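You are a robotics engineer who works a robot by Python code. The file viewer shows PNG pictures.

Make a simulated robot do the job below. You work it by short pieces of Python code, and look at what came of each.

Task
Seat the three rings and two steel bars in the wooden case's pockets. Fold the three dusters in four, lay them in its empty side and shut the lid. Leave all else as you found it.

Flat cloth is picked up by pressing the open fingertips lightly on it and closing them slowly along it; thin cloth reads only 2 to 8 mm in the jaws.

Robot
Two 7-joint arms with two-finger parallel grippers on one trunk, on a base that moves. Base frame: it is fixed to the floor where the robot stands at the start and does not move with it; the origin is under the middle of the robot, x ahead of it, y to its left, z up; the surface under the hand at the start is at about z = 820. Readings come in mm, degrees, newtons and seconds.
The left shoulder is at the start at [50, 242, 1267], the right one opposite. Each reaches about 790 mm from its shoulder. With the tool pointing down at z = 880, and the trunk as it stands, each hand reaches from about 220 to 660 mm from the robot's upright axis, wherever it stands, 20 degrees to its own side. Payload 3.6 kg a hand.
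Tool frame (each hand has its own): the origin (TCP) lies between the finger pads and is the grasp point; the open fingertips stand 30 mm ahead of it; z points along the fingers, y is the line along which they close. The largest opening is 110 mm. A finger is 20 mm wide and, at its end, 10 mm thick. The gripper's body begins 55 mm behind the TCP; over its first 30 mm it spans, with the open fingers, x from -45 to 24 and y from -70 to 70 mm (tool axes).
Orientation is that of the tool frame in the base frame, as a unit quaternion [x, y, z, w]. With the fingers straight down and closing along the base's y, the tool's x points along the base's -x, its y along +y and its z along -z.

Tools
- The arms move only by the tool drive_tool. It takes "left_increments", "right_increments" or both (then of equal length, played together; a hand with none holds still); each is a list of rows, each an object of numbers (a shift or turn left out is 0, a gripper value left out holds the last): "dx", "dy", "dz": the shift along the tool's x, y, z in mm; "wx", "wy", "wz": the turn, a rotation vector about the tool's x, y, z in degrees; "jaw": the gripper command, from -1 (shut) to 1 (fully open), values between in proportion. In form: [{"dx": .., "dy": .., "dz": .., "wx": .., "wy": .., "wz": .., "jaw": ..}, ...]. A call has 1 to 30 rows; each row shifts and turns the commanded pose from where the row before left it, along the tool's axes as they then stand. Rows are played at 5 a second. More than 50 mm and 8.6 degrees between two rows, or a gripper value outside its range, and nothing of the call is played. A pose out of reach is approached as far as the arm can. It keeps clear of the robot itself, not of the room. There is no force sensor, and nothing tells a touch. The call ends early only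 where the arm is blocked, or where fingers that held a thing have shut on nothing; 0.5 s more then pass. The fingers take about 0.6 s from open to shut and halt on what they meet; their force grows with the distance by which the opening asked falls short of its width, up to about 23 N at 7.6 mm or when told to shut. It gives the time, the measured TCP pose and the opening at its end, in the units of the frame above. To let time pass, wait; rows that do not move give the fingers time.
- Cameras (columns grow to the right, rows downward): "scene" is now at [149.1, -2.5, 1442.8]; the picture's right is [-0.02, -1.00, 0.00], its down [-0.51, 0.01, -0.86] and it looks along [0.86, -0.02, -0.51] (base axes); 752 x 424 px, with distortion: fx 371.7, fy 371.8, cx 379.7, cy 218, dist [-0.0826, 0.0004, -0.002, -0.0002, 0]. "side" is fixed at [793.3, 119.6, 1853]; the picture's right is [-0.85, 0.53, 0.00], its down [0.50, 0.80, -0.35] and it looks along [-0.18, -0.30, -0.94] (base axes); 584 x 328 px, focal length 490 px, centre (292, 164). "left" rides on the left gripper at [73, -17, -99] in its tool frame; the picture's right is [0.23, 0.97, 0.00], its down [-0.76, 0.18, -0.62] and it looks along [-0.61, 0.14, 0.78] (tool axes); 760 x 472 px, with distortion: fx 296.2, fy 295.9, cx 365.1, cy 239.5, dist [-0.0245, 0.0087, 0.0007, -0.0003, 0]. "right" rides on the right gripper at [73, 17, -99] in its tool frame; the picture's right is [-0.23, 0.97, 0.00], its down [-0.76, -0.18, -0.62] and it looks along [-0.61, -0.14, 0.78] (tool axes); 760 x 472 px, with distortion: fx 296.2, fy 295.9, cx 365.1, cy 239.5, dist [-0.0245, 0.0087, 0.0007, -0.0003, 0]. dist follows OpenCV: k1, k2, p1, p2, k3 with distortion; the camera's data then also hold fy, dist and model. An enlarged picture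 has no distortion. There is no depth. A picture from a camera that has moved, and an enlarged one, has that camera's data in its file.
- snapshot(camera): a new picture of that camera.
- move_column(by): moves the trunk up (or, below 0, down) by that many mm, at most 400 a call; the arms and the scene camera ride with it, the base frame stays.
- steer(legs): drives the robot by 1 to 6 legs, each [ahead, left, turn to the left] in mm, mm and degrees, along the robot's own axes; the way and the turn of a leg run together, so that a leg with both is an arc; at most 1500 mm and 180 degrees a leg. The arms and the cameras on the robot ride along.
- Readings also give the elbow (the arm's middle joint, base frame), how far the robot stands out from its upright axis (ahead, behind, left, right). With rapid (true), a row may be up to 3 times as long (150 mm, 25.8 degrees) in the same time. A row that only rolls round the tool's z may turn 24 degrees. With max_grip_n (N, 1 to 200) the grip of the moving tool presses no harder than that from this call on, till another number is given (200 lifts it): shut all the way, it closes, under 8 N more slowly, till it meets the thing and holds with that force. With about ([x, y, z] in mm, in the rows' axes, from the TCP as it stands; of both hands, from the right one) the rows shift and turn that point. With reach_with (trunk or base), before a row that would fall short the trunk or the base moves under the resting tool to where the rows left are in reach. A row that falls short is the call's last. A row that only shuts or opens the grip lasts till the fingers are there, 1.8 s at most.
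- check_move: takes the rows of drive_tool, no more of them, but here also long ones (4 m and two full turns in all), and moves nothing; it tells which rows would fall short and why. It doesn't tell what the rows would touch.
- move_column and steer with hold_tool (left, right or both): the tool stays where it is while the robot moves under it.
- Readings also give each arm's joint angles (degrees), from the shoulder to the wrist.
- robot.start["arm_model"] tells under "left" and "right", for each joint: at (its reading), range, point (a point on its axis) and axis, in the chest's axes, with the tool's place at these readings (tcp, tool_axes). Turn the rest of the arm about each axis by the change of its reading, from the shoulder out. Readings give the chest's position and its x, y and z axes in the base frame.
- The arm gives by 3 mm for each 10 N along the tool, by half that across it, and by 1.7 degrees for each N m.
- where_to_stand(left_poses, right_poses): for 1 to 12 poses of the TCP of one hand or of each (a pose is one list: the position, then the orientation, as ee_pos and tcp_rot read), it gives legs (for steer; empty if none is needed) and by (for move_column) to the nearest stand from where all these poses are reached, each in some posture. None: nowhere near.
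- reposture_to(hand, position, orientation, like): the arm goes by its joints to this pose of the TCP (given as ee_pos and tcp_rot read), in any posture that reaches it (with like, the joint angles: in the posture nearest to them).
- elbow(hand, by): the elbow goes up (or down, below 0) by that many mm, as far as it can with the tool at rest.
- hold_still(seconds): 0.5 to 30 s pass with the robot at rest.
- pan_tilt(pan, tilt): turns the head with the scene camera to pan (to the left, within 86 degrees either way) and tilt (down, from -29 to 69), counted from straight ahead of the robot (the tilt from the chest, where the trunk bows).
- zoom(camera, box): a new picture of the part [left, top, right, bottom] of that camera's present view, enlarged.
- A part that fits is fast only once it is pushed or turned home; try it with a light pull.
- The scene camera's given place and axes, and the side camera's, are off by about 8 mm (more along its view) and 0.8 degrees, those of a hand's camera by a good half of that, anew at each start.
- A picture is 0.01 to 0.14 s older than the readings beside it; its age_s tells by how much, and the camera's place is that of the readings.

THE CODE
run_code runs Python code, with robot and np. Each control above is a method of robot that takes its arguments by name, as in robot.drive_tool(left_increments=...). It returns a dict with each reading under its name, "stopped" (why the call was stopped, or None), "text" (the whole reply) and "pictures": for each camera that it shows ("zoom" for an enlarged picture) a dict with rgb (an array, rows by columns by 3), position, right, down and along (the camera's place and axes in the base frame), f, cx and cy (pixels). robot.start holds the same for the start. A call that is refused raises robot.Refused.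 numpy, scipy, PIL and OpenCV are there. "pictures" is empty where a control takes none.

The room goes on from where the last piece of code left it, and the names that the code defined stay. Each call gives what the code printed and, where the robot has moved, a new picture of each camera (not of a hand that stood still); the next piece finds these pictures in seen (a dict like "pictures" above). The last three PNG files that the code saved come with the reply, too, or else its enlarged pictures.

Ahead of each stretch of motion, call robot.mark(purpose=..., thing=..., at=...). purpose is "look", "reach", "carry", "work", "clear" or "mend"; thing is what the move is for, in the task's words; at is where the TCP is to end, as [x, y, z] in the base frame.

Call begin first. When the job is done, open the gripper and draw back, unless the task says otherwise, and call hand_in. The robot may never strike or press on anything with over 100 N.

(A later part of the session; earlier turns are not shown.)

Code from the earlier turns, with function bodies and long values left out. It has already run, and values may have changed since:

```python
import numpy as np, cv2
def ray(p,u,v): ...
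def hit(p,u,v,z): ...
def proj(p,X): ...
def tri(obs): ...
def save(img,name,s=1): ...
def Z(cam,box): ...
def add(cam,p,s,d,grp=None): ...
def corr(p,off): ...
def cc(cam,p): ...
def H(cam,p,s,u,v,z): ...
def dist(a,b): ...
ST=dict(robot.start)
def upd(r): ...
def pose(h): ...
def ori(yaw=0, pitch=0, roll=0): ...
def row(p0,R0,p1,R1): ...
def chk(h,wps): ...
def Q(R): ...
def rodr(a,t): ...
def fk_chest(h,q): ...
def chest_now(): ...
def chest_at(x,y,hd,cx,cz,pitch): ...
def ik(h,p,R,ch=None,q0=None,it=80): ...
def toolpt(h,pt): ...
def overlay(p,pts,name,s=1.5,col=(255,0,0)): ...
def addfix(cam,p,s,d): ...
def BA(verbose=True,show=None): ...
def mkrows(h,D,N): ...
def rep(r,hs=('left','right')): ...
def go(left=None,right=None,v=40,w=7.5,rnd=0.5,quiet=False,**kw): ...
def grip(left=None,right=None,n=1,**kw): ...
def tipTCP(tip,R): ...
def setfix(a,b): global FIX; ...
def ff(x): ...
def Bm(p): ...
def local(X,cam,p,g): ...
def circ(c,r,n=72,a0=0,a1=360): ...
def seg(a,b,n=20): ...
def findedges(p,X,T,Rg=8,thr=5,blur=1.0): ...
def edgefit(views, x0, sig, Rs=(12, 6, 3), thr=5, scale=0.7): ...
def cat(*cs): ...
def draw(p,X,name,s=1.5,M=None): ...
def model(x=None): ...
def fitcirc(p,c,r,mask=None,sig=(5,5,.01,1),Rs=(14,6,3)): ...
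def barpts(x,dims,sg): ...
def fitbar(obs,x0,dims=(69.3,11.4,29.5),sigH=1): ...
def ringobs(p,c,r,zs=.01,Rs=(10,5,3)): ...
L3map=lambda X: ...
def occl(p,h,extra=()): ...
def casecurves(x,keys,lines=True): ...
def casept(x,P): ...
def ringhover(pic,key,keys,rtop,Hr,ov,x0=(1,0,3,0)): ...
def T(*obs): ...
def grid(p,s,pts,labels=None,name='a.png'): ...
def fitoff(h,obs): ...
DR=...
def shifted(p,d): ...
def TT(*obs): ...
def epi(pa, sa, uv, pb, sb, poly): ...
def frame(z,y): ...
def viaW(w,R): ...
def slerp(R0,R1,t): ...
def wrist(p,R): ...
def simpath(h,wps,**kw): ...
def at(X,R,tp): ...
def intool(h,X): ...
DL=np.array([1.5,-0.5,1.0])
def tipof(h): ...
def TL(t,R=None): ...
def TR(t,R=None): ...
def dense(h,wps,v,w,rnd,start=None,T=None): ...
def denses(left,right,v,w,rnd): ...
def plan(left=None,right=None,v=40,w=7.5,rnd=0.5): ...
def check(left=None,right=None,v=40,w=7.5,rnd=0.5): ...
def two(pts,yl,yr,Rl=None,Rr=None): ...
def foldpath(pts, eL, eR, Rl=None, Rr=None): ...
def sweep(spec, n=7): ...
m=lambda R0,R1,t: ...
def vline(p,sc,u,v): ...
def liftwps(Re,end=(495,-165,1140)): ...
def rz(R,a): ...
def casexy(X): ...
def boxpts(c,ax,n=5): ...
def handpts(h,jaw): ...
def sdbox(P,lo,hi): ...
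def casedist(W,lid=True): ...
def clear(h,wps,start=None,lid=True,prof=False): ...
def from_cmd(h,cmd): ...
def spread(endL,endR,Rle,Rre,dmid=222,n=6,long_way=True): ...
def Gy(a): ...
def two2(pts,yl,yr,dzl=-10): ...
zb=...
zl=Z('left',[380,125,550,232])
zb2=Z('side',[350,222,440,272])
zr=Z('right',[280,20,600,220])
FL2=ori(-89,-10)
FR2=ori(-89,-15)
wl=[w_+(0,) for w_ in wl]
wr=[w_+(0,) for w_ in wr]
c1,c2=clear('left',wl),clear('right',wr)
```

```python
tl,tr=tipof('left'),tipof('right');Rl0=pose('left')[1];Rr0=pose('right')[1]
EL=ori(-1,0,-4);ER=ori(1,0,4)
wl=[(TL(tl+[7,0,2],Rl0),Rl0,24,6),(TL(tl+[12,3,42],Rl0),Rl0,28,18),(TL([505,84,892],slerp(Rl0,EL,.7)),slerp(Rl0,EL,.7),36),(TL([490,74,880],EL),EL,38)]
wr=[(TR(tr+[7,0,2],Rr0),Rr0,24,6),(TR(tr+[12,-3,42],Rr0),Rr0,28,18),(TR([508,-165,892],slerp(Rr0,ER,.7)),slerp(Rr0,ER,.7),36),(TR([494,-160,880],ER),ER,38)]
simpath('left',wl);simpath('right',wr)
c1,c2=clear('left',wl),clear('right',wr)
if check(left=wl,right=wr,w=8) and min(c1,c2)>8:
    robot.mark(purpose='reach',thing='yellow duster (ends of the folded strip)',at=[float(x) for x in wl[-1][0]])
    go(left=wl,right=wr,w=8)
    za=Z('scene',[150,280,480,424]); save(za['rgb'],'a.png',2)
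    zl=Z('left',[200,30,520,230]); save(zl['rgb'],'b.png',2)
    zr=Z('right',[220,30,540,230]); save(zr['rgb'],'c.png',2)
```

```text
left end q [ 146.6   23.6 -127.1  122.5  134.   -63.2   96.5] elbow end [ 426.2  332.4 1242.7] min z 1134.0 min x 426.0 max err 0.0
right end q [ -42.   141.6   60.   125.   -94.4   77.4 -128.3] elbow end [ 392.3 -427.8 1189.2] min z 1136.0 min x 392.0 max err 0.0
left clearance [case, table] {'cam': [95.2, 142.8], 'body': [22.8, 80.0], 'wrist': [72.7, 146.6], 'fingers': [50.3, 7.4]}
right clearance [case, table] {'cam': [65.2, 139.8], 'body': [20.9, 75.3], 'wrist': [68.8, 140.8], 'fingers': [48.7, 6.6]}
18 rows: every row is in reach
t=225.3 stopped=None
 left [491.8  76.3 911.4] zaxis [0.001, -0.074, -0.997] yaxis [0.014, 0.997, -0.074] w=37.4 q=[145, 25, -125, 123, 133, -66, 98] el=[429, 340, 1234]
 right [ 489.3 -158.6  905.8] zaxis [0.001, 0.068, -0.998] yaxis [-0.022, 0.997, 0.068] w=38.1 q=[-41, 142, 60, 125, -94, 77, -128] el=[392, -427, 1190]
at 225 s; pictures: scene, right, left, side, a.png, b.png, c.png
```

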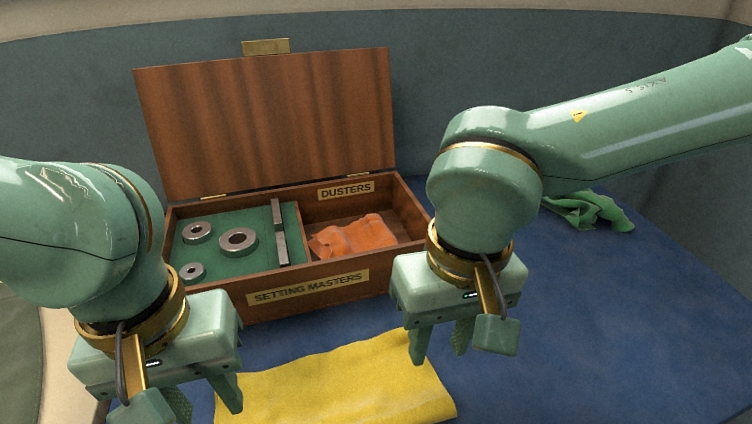

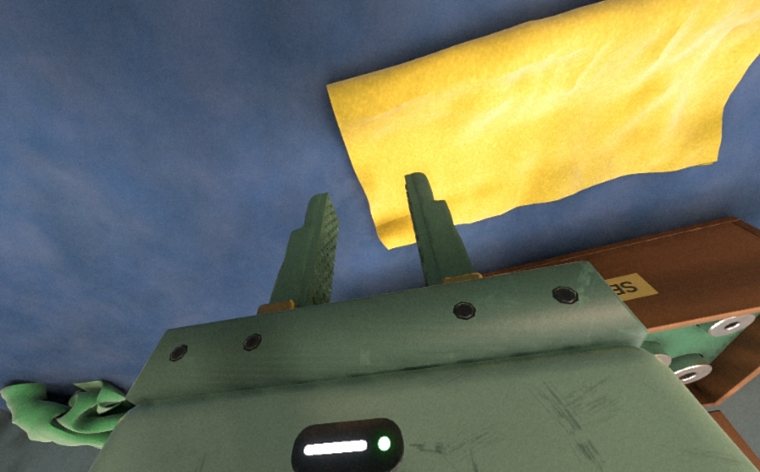

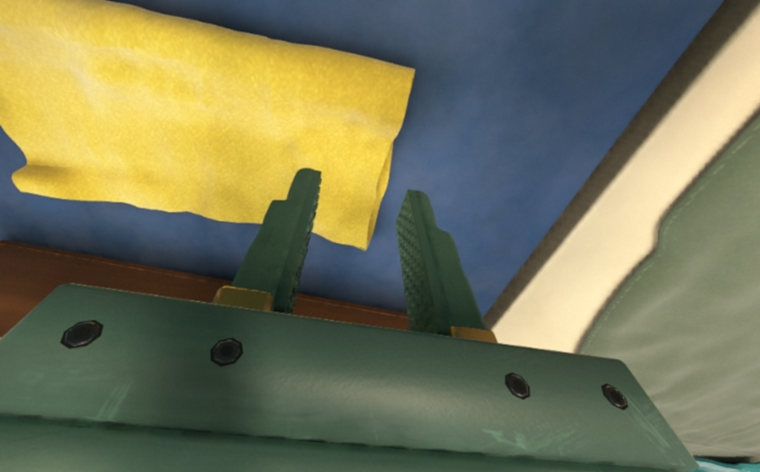

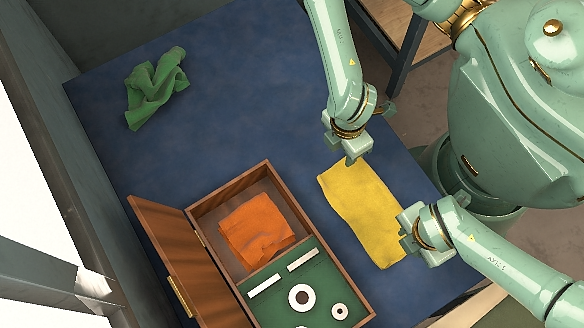

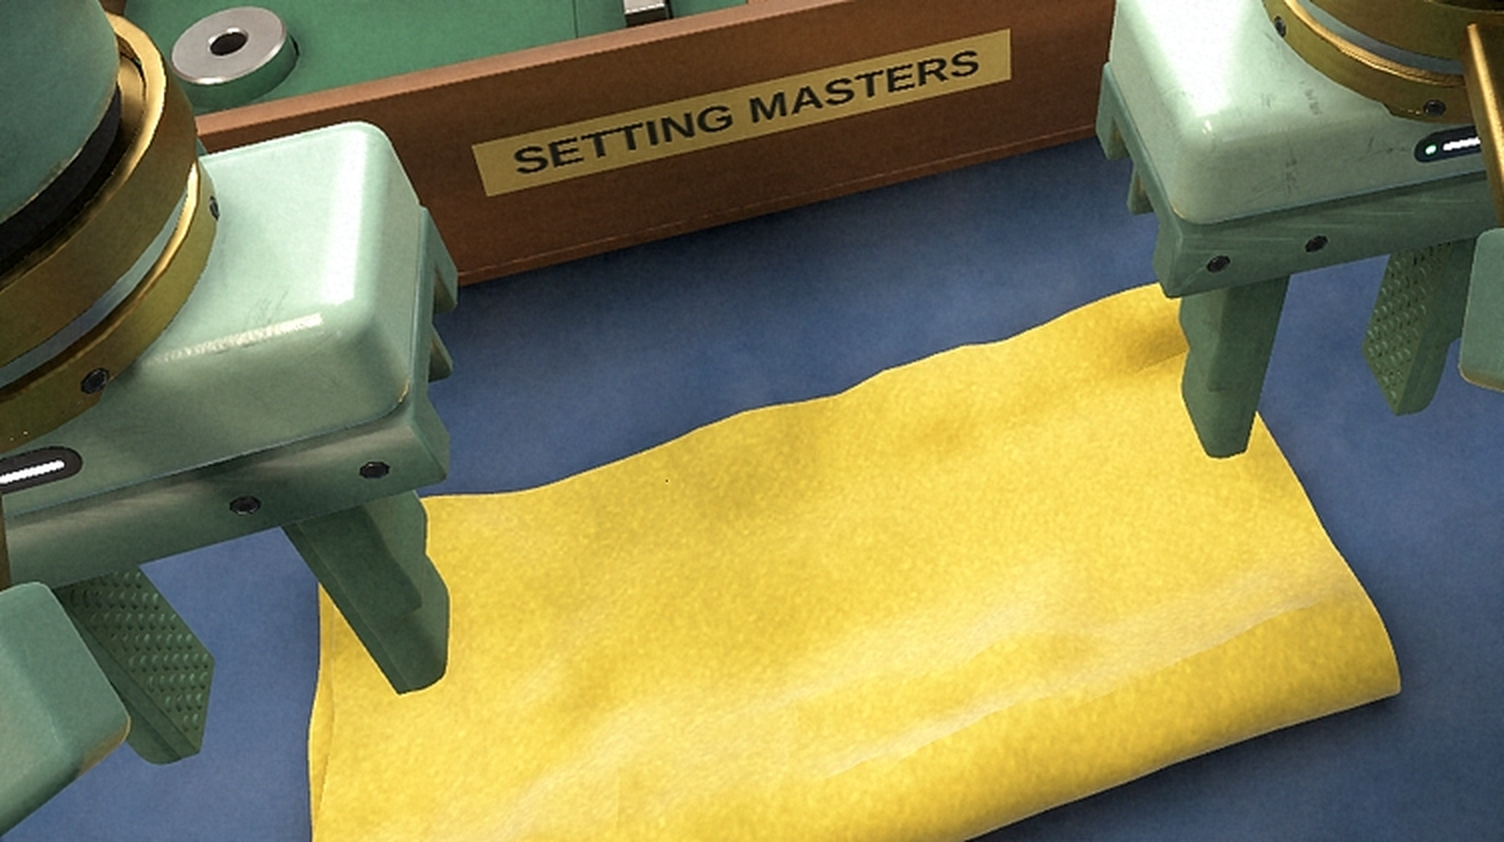

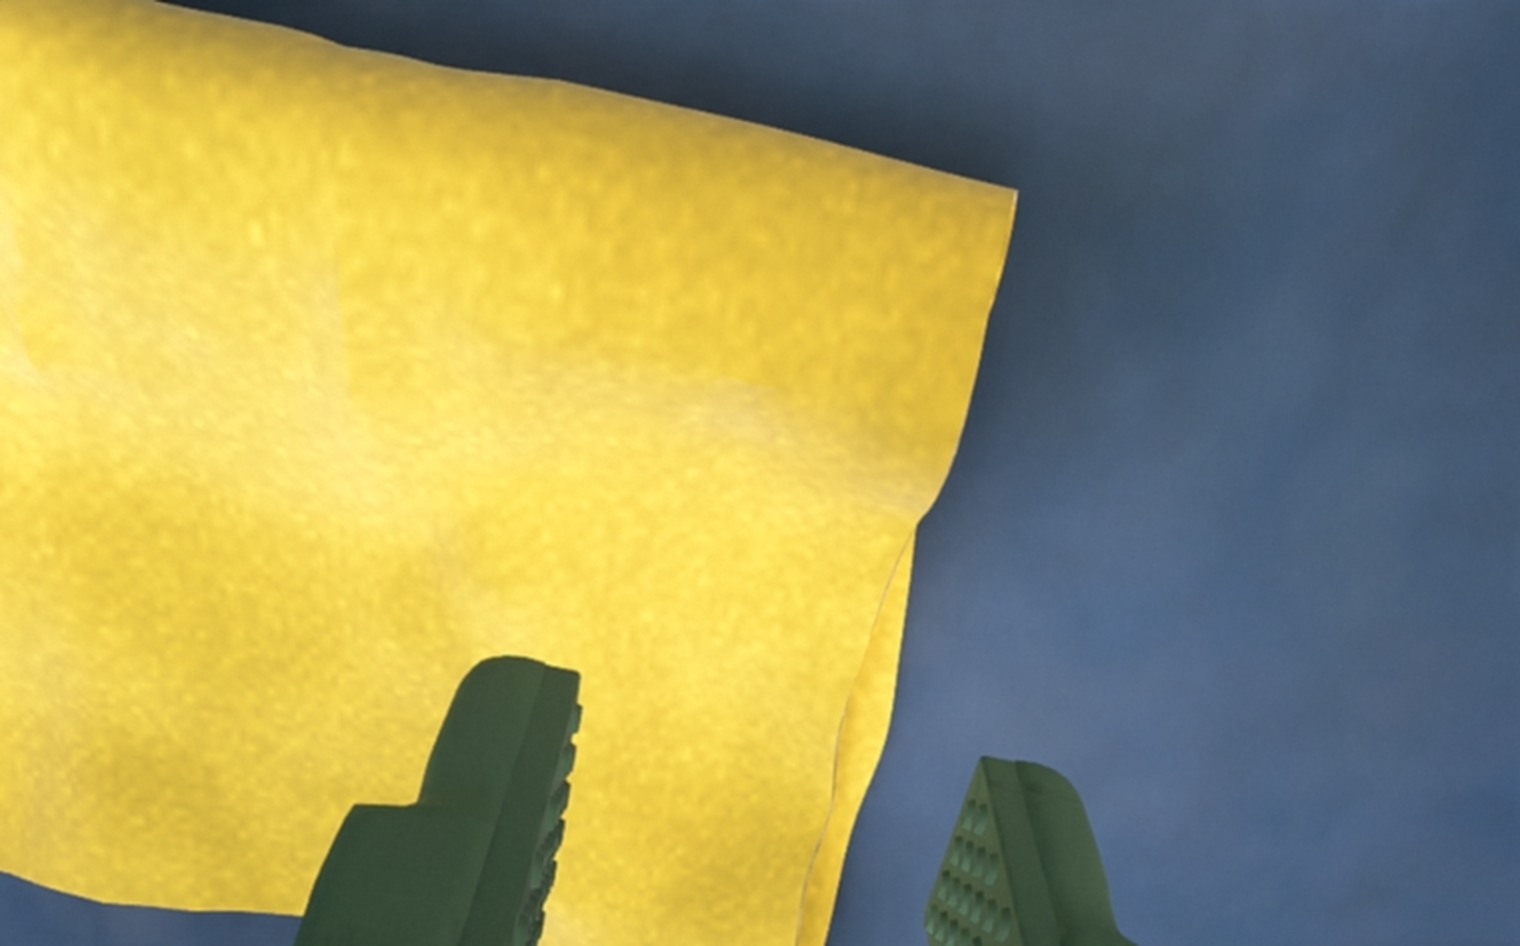

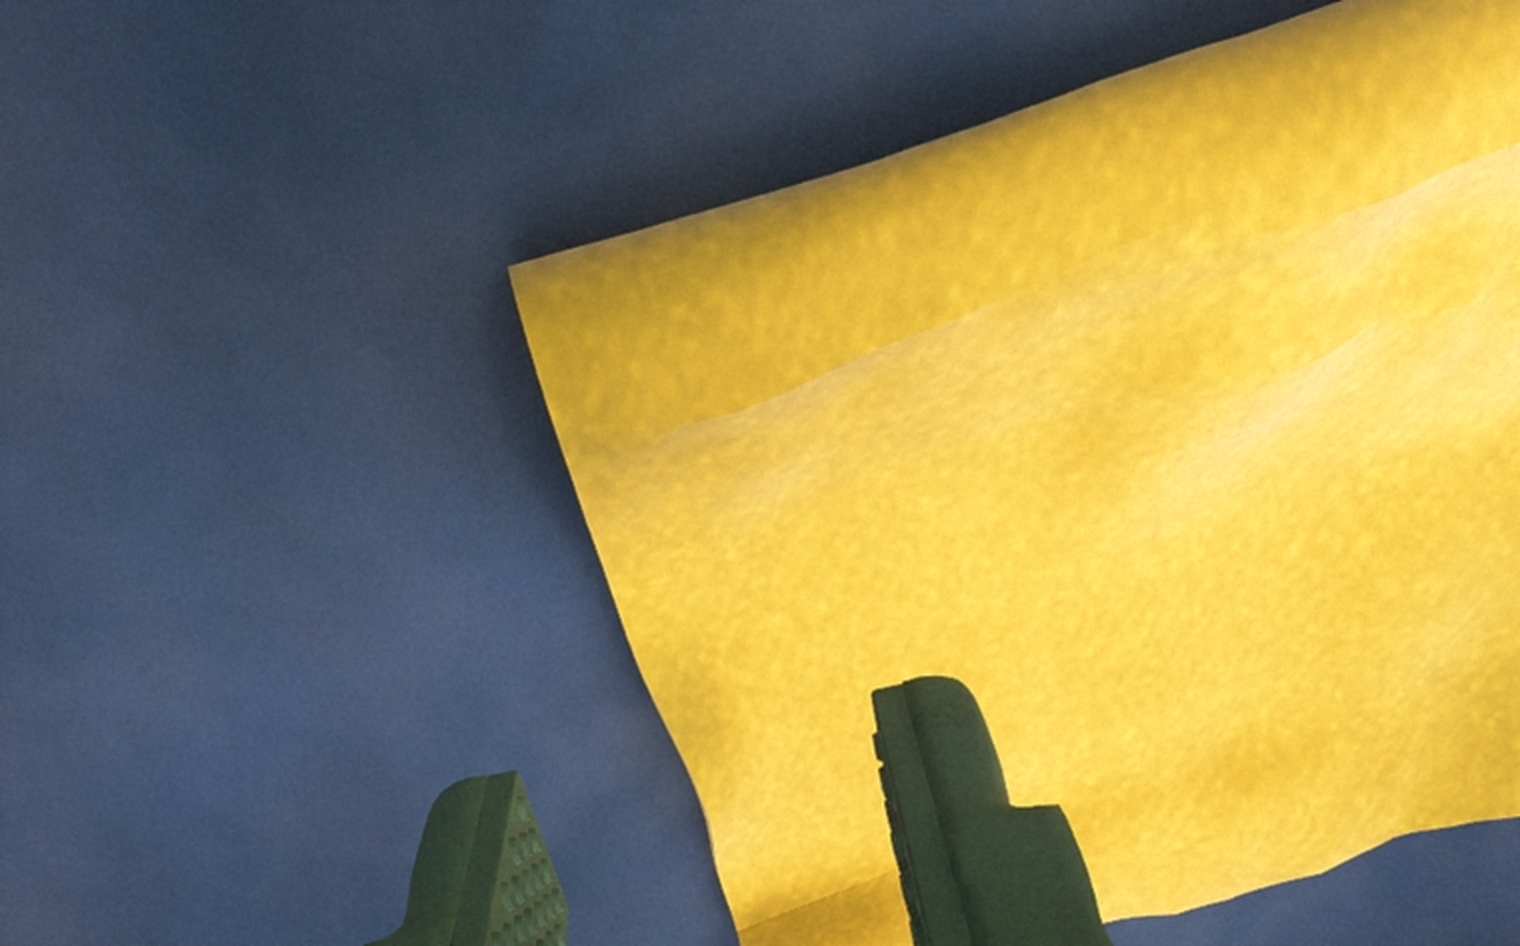

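```python
zs=Z('side',[280,150,500,275]); save(zs['rgb'],'a.png',2)
pl_,pr_=seen['left'],seen['right']
print('left cam (told)')
for uv in [(1018,190),(985,335),(945,480),(915,535),(900,650),(885,750),(850,830),(828,940)]: print(uv,H('left',zl,2,*uv,825),H('left',zl,2,*uv,835))
for uv in [(870,640),(838,740),(825,830)]: print(' top layer',uv,H('left',zl,2,*uv,829))
print('far corner',H('left',pl_,1,366,249,828))
print('right cam (told)')
for uv in [(509,266),(570,470),(600,560),(630,645),(695,780),(715,860)]: print(uv,H('right',zr,2,*uv,822),H('right',zr,2,*uv,832))
print('far corner',H('right',pr_,1,388,249,826))
print(toolpt('left',[0,0,30]),toolpt('right',[0,0,30]))
```

```text
left cam (told)
(1018, 190) [441.4  87.5 825. ] [440.3  86.5 835. ]
(985, 335) [456.6  88.4 825. ] [454.6  87.3 835. ]
(945, 480) [473.9  88.5 825. ] [470.9  87.4 835. ]
(915, 535) [481.5  86.7 825. ] [478.1  85.7 835. ]
(900, 650) [497.2  88.9 825. ] [492.9  87.8 835. ]
(885, 750) [512.4  90.8 825. ] [507.3  89.6 835. ]
(850, 830) [526.5  89.1 825. ] [520.6  88.  835. ]
(828, 940) [547.   90.5 825. ] [540.   89.3 835. ]
 top layer (870, 640) [495.1  84.2 829. ]
 top layer (838, 740) [510.4  83.5 829. ]
 top layer (825, 830) [525.1  85.1 829. ]
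far corner [565.   88.1 828. ]
right cam (told)
(509, 266) [ 439.7 -166.9  822. ] [ 438.1 -166.1  832. ]
(570, 470) [ 465.4 -166.4  822. ] [ 462.4 -165.5  832. ]
(600, 560) [ 478.4 -165.7  822. ] [ 474.7 -164.9  832. ]
(630, 645) [ 491.8 -164.7  822. ] [ 487.4 -164.   832. ]
(695, 780) [ 516.2 -160.3  822. ] [ 510.6 -159.9  832. ]
(715, 860) [ 531.6 -160.4  822. ] [ 525.2 -159.9  832. ]
far corner [ 568.7 -154.   826. ]
[491.8  74.1 881.5] [ 489.3 -156.6  875.9]
at 225 s; pictures: a.png
```

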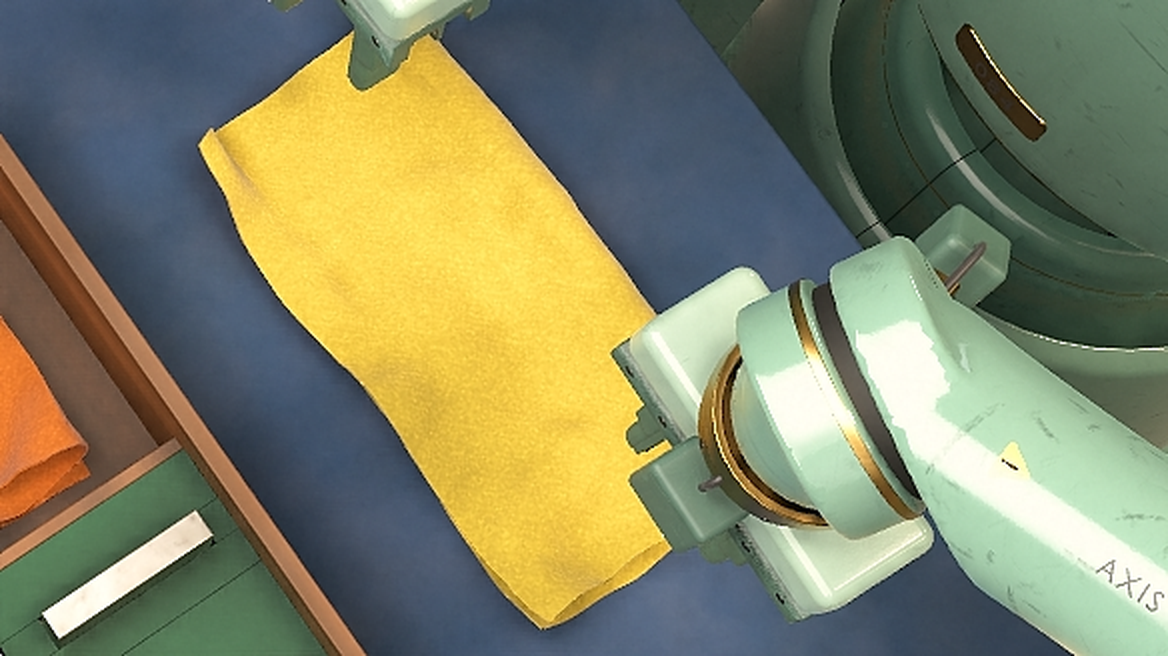

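```python
EL=ori(-1,0,-4);ER=ori(-3,0,4)
tL=np.array([500,79.5,822.3]);tR=np.array([499,-155,820.0])
wl=[(tipTCP(tL+[0,0,18],EL),EL,35,22),(tipTCP(tL+[0,0,5],EL),EL,35,12),(tipTCP(tL,EL),EL,35,5)]
wr=[(tipTCP(tR+[0,0,18],ER),ER,34,22),(tipTCP(tR+[0,0,5],ER),ER,34,12),(tipTCP(tR,ER),ER,34,5)]
robot.mark(purpose='reach',thing='yellow duster (ends of the folded strip)',at=[float(x) for x in wl[-1][0]])
go(left=wl,right=wr)
print(toolpt('left',[0,0,30])-tL,toolpt('right',[0,0,30])-tR)
zl=Z('left',[250,100,490,250]); save(zl['rgb'],'b.png',2)
zr=Z('right',[250,100,490,250]); save(zr['rgb'],'c.png',2)
```

```text
t=227.0 stopped=None
 left [499.7  81.9 851.9] zaxis [-0.001, -0.074, -0.997] yaxis [0.018, 0.997, -0.074] w=34.4 q=[137, 24, -130, 122, 121, -59, 100] el=[452, 332, 1202]
 right [ 498.7 -156.7  849.8] zaxis [-0.0, 0.066, -0.998] yaxis [0.054, 0.996, 0.066] w=34.0 q=[-50, 144, 57, 123, -101, 72, -120] el=[413, -419, 1160]
[-0.3  0.2 -0.3] [-0.3  0.3 -0.1]
at 227 s; pictures: scene, right, left, side, b.png, c.png
```

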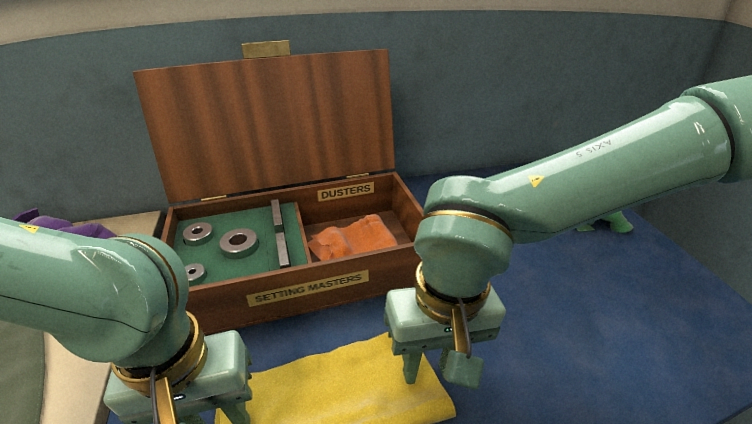

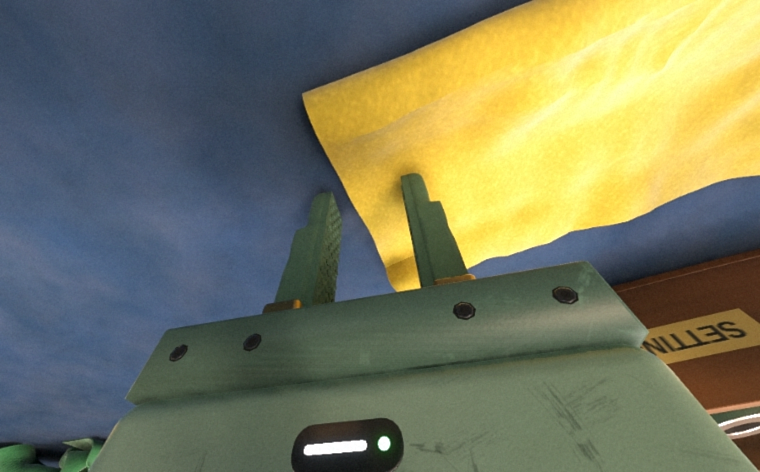

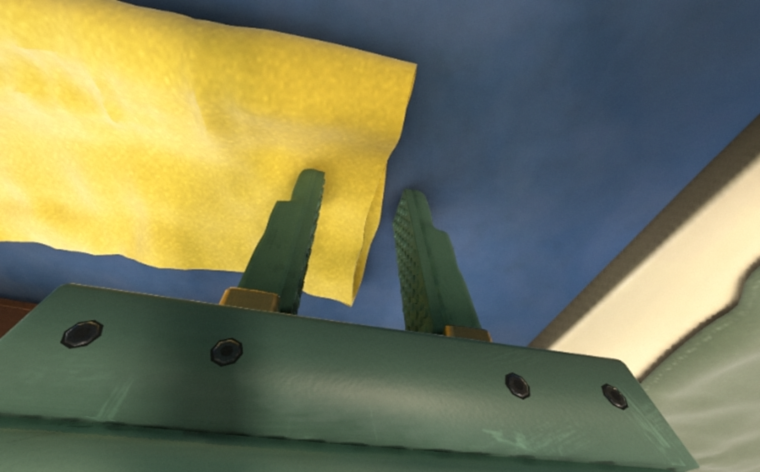

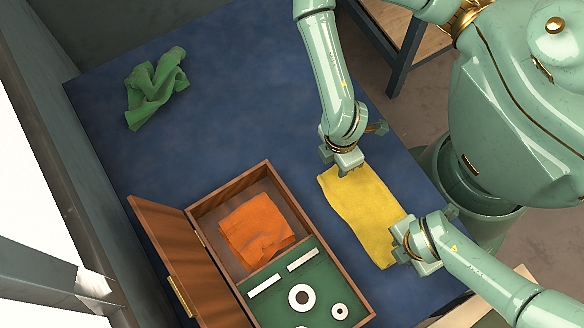

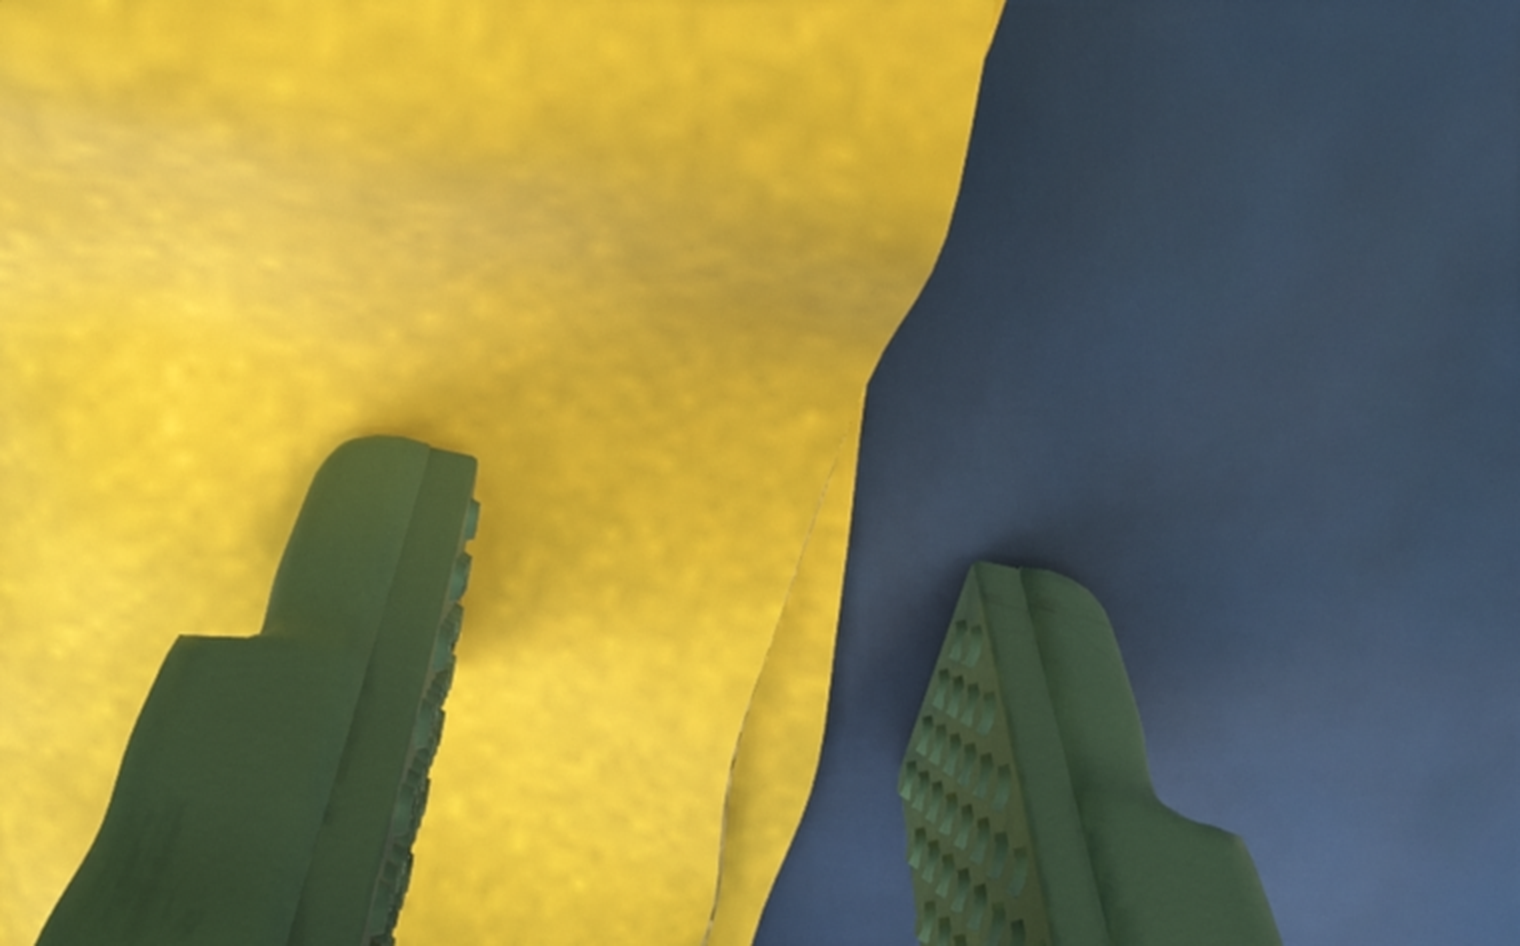

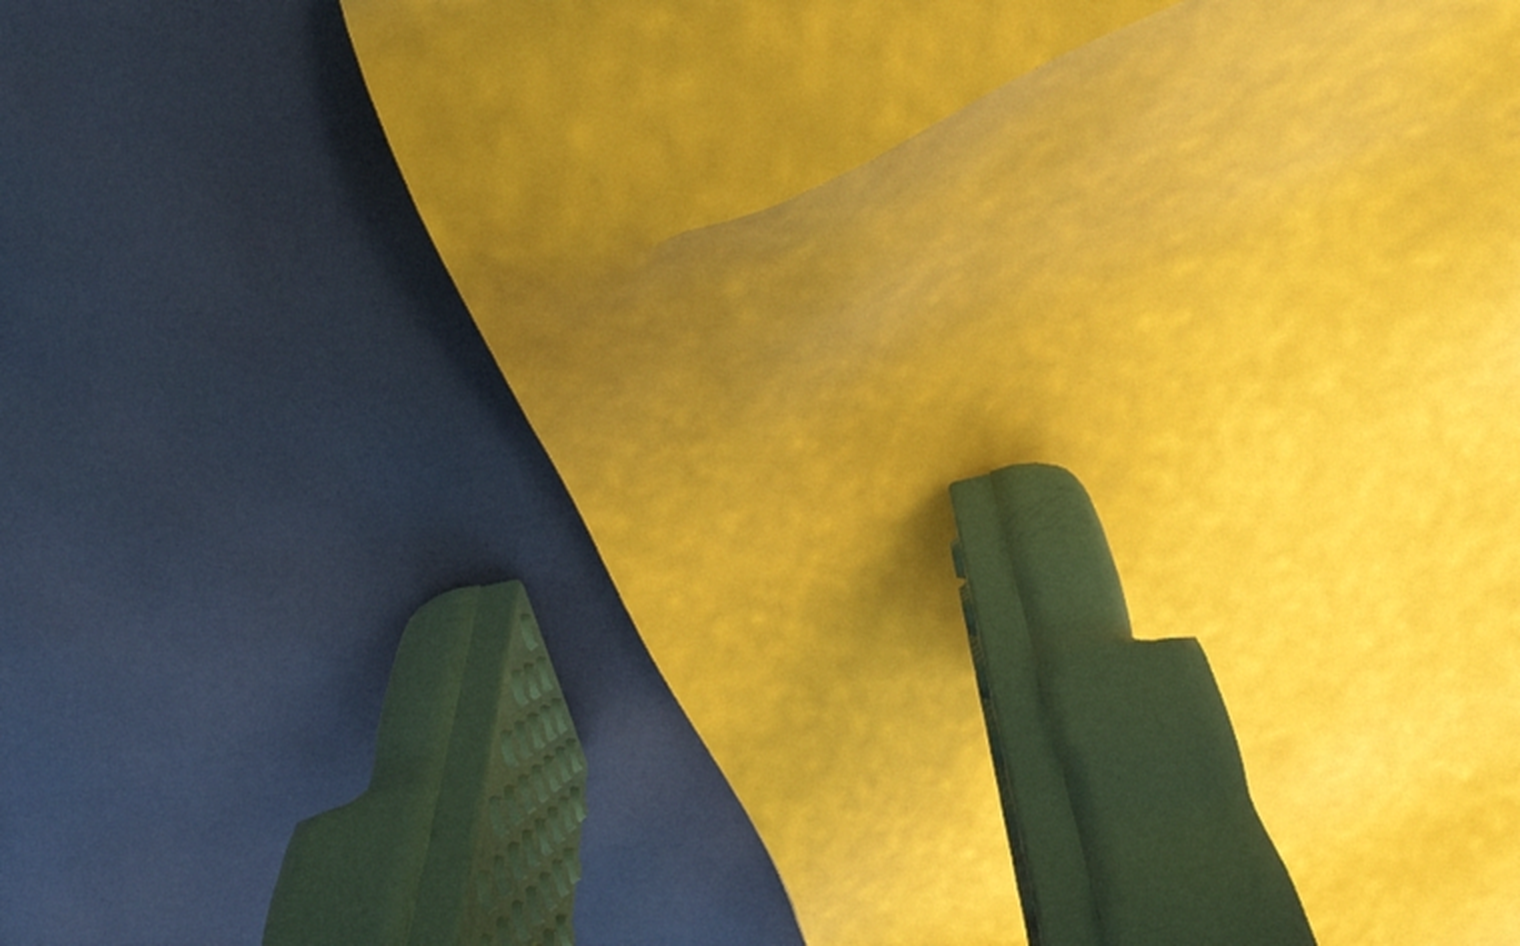

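```python
sweep({'left':(-1,-1.8,-1.0),'right':(1,-1.6,-0.9)})
print(toolpt('left',[0,0,30]),toolpt('right',[0,0,30]))
zl=Z('left',[250,100,490,250]); save(zl['rgb'],'b.png',2)
zr=Z('right',[250,100,490,250]); save(zr['rgb'],'c.png',2)
za=Z('scene',[180,310,480,424]); save(za['rgb'],'a.png',2)
```

```text
t=229.1 stopped=None
 left [498.9  66.  851.3] zaxis [-0.003, -0.072, -0.997] yaxis [0.018, 0.997, -0.072] w=2.2 q=[136, 21, -128, 120, 122, -59, 101] el=[457, 317, 1202]
 right [ 499.6 -141.9  849.1] zaxis [-0.0, 0.064, -0.998] yaxis [0.054, 0.996, 0.064] w=8.9 q=[-51, 147, 58, 122, -101, 71, -118] el=[422, -405, 1161]
[498.8  63.8 821.4] [ 499.6 -140.   819.2]
at 229 s; pictures: scene, right, left, side, b.png, c.png, a.png
```

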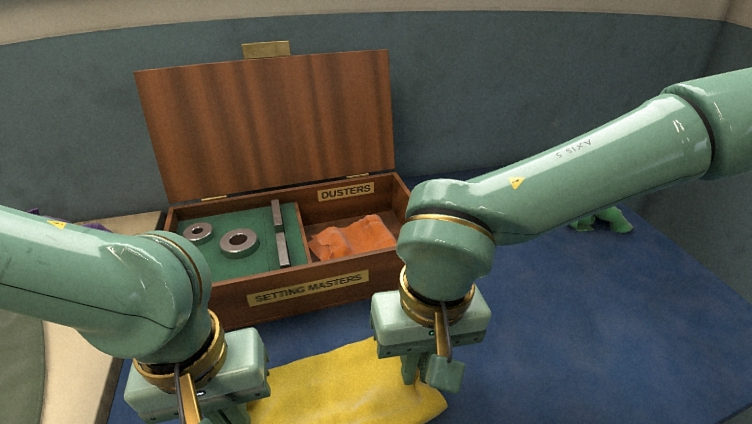

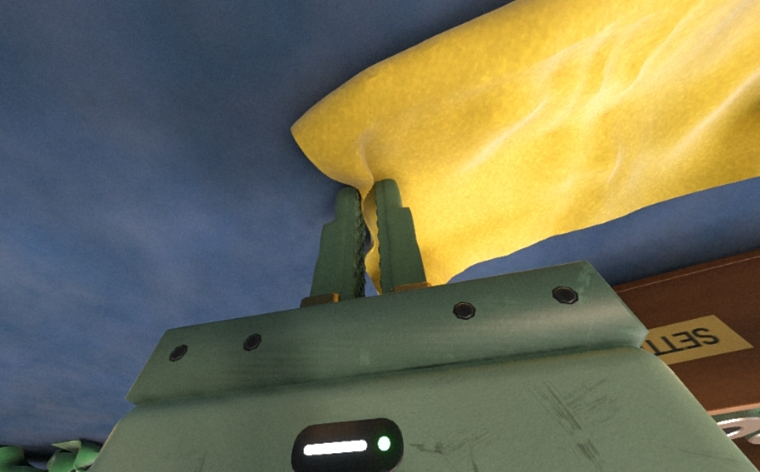

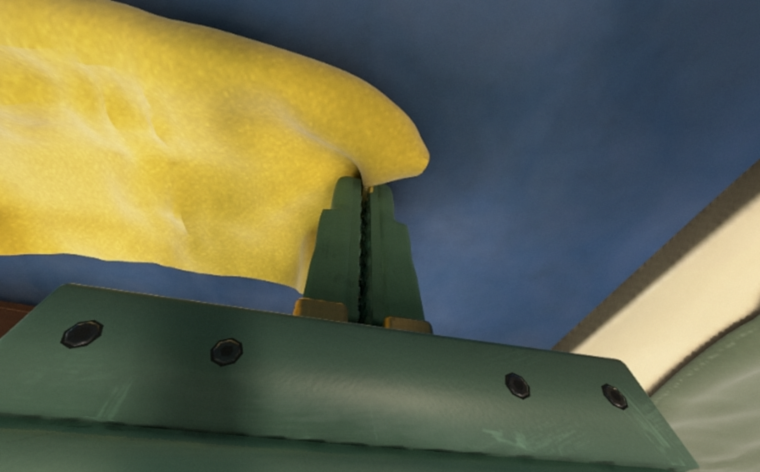

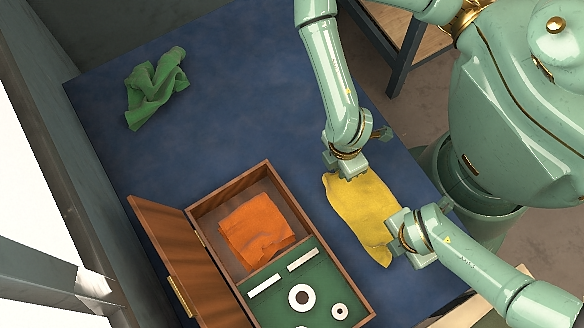

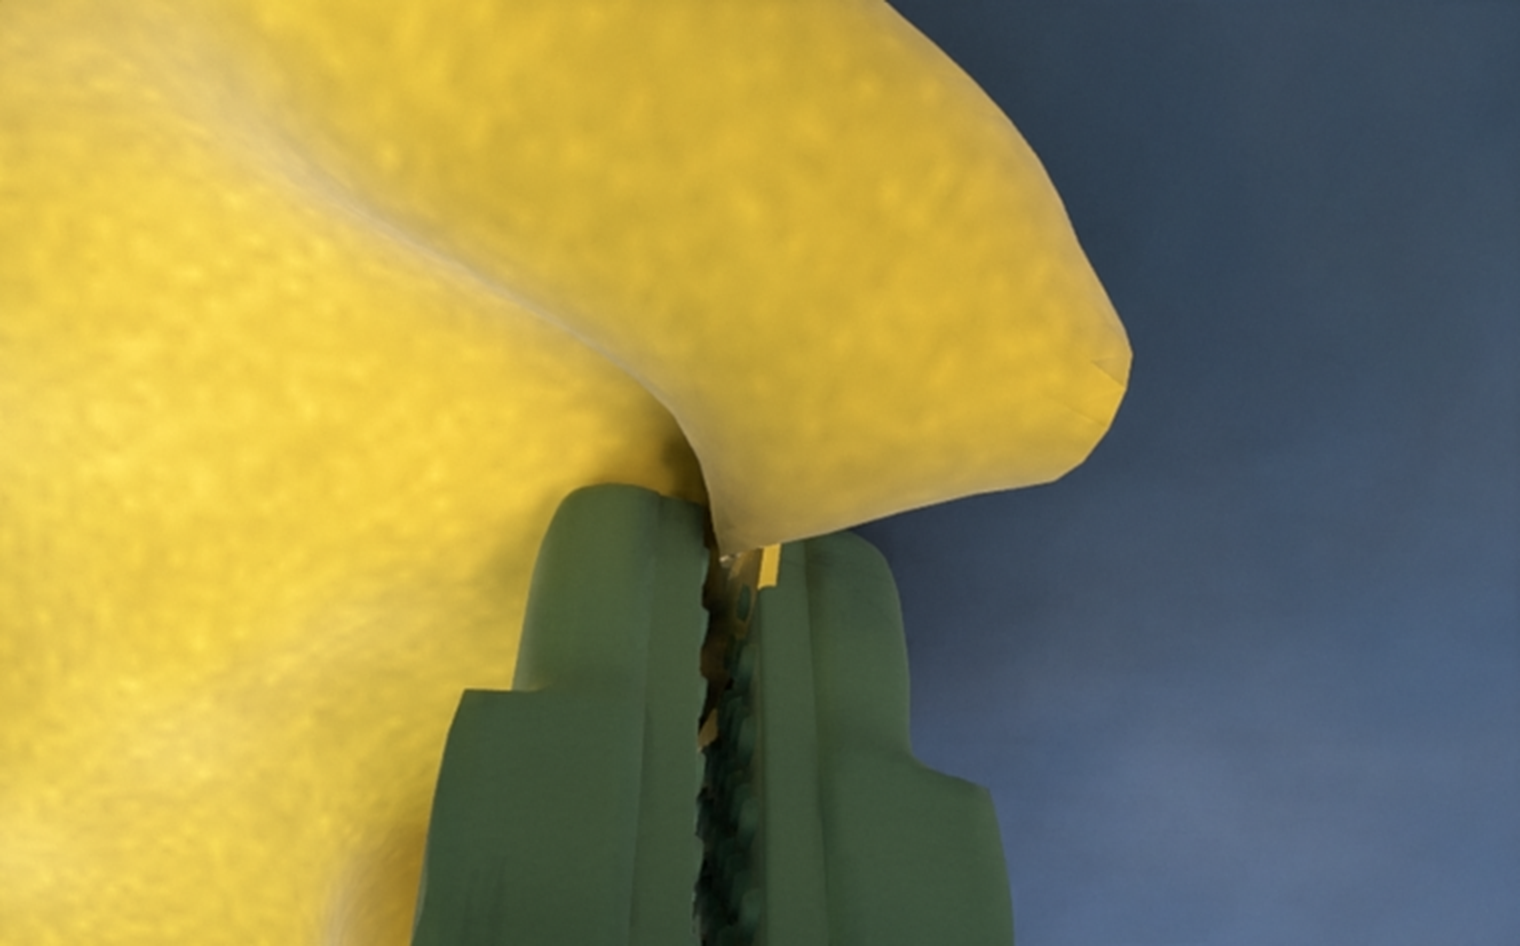

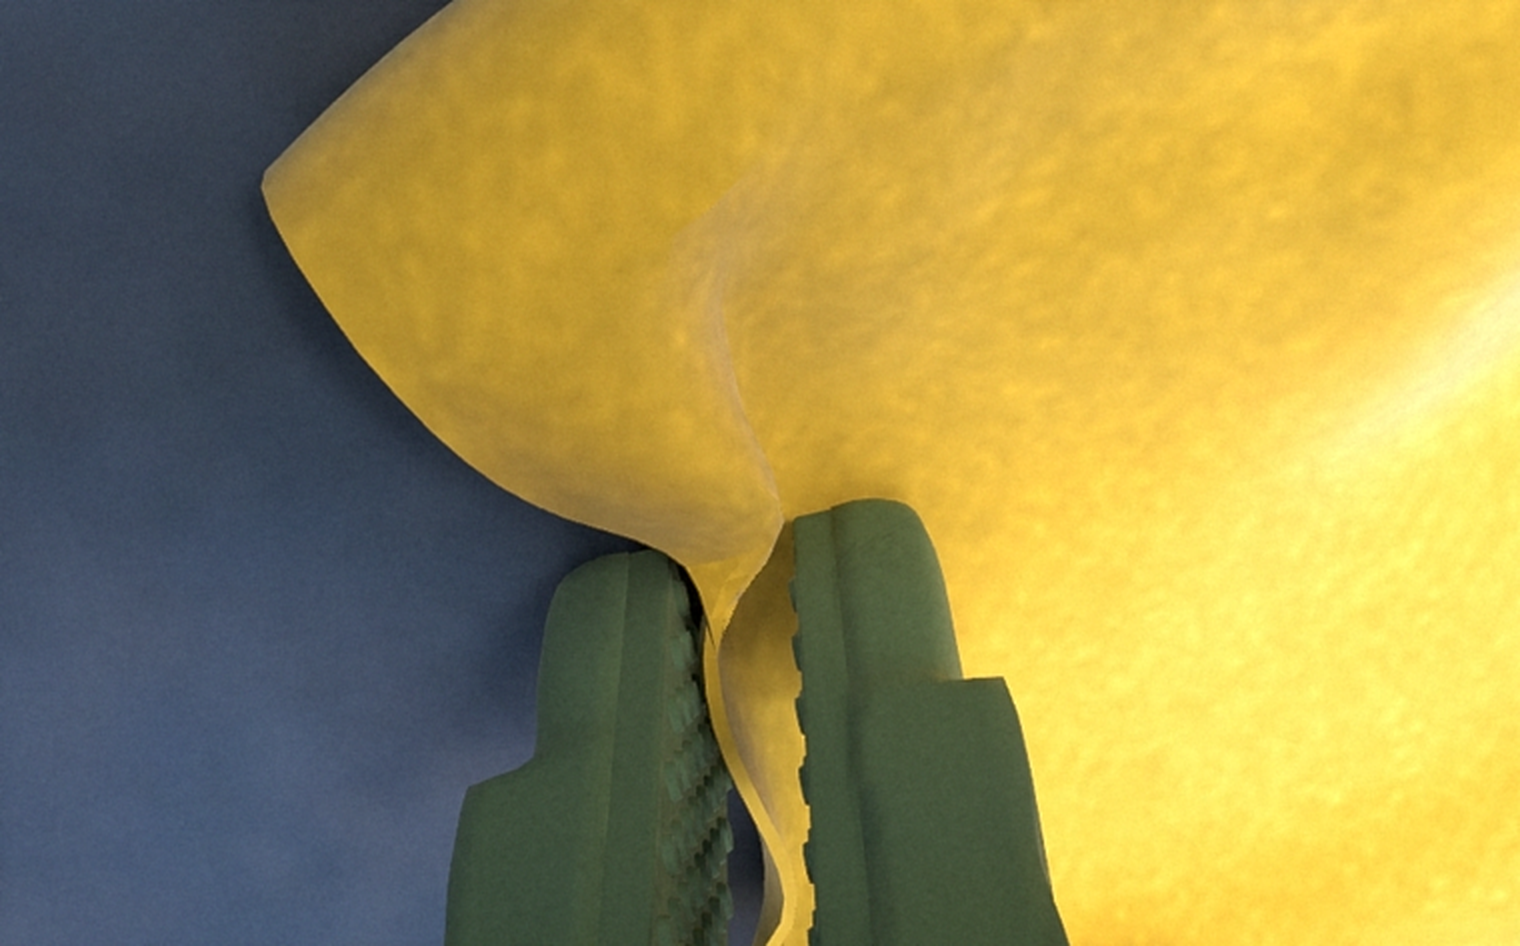

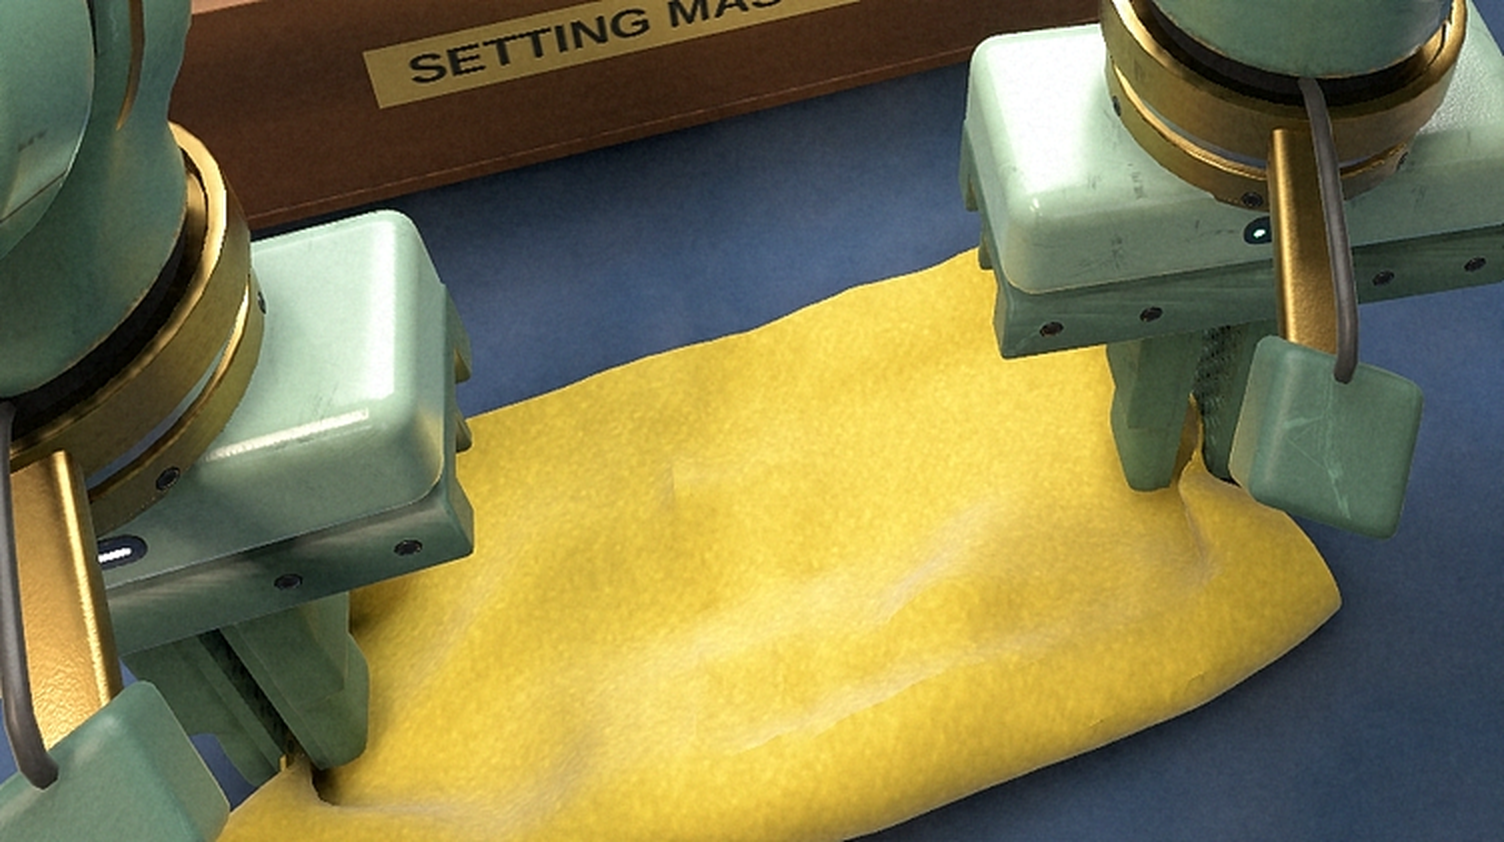

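```python
r=upd(robot.snapshot(camera='side'));print(ST['left_gripper_width'],ST['right_gripper_width'])
z1=Z('side',[355,225,435,270]); save(z1['rgb'],'a.png',2)
z2=Z('side',[305,150,385,195]); save(z2['rgb'],'b.png',2)
z3=Z('scene',[370,345,470,401]); save(z3['rgb'],'c.png',1.5)
```

```text
2.2 8.9
at 229 s; pictures: a.png, b.png, c.png
```

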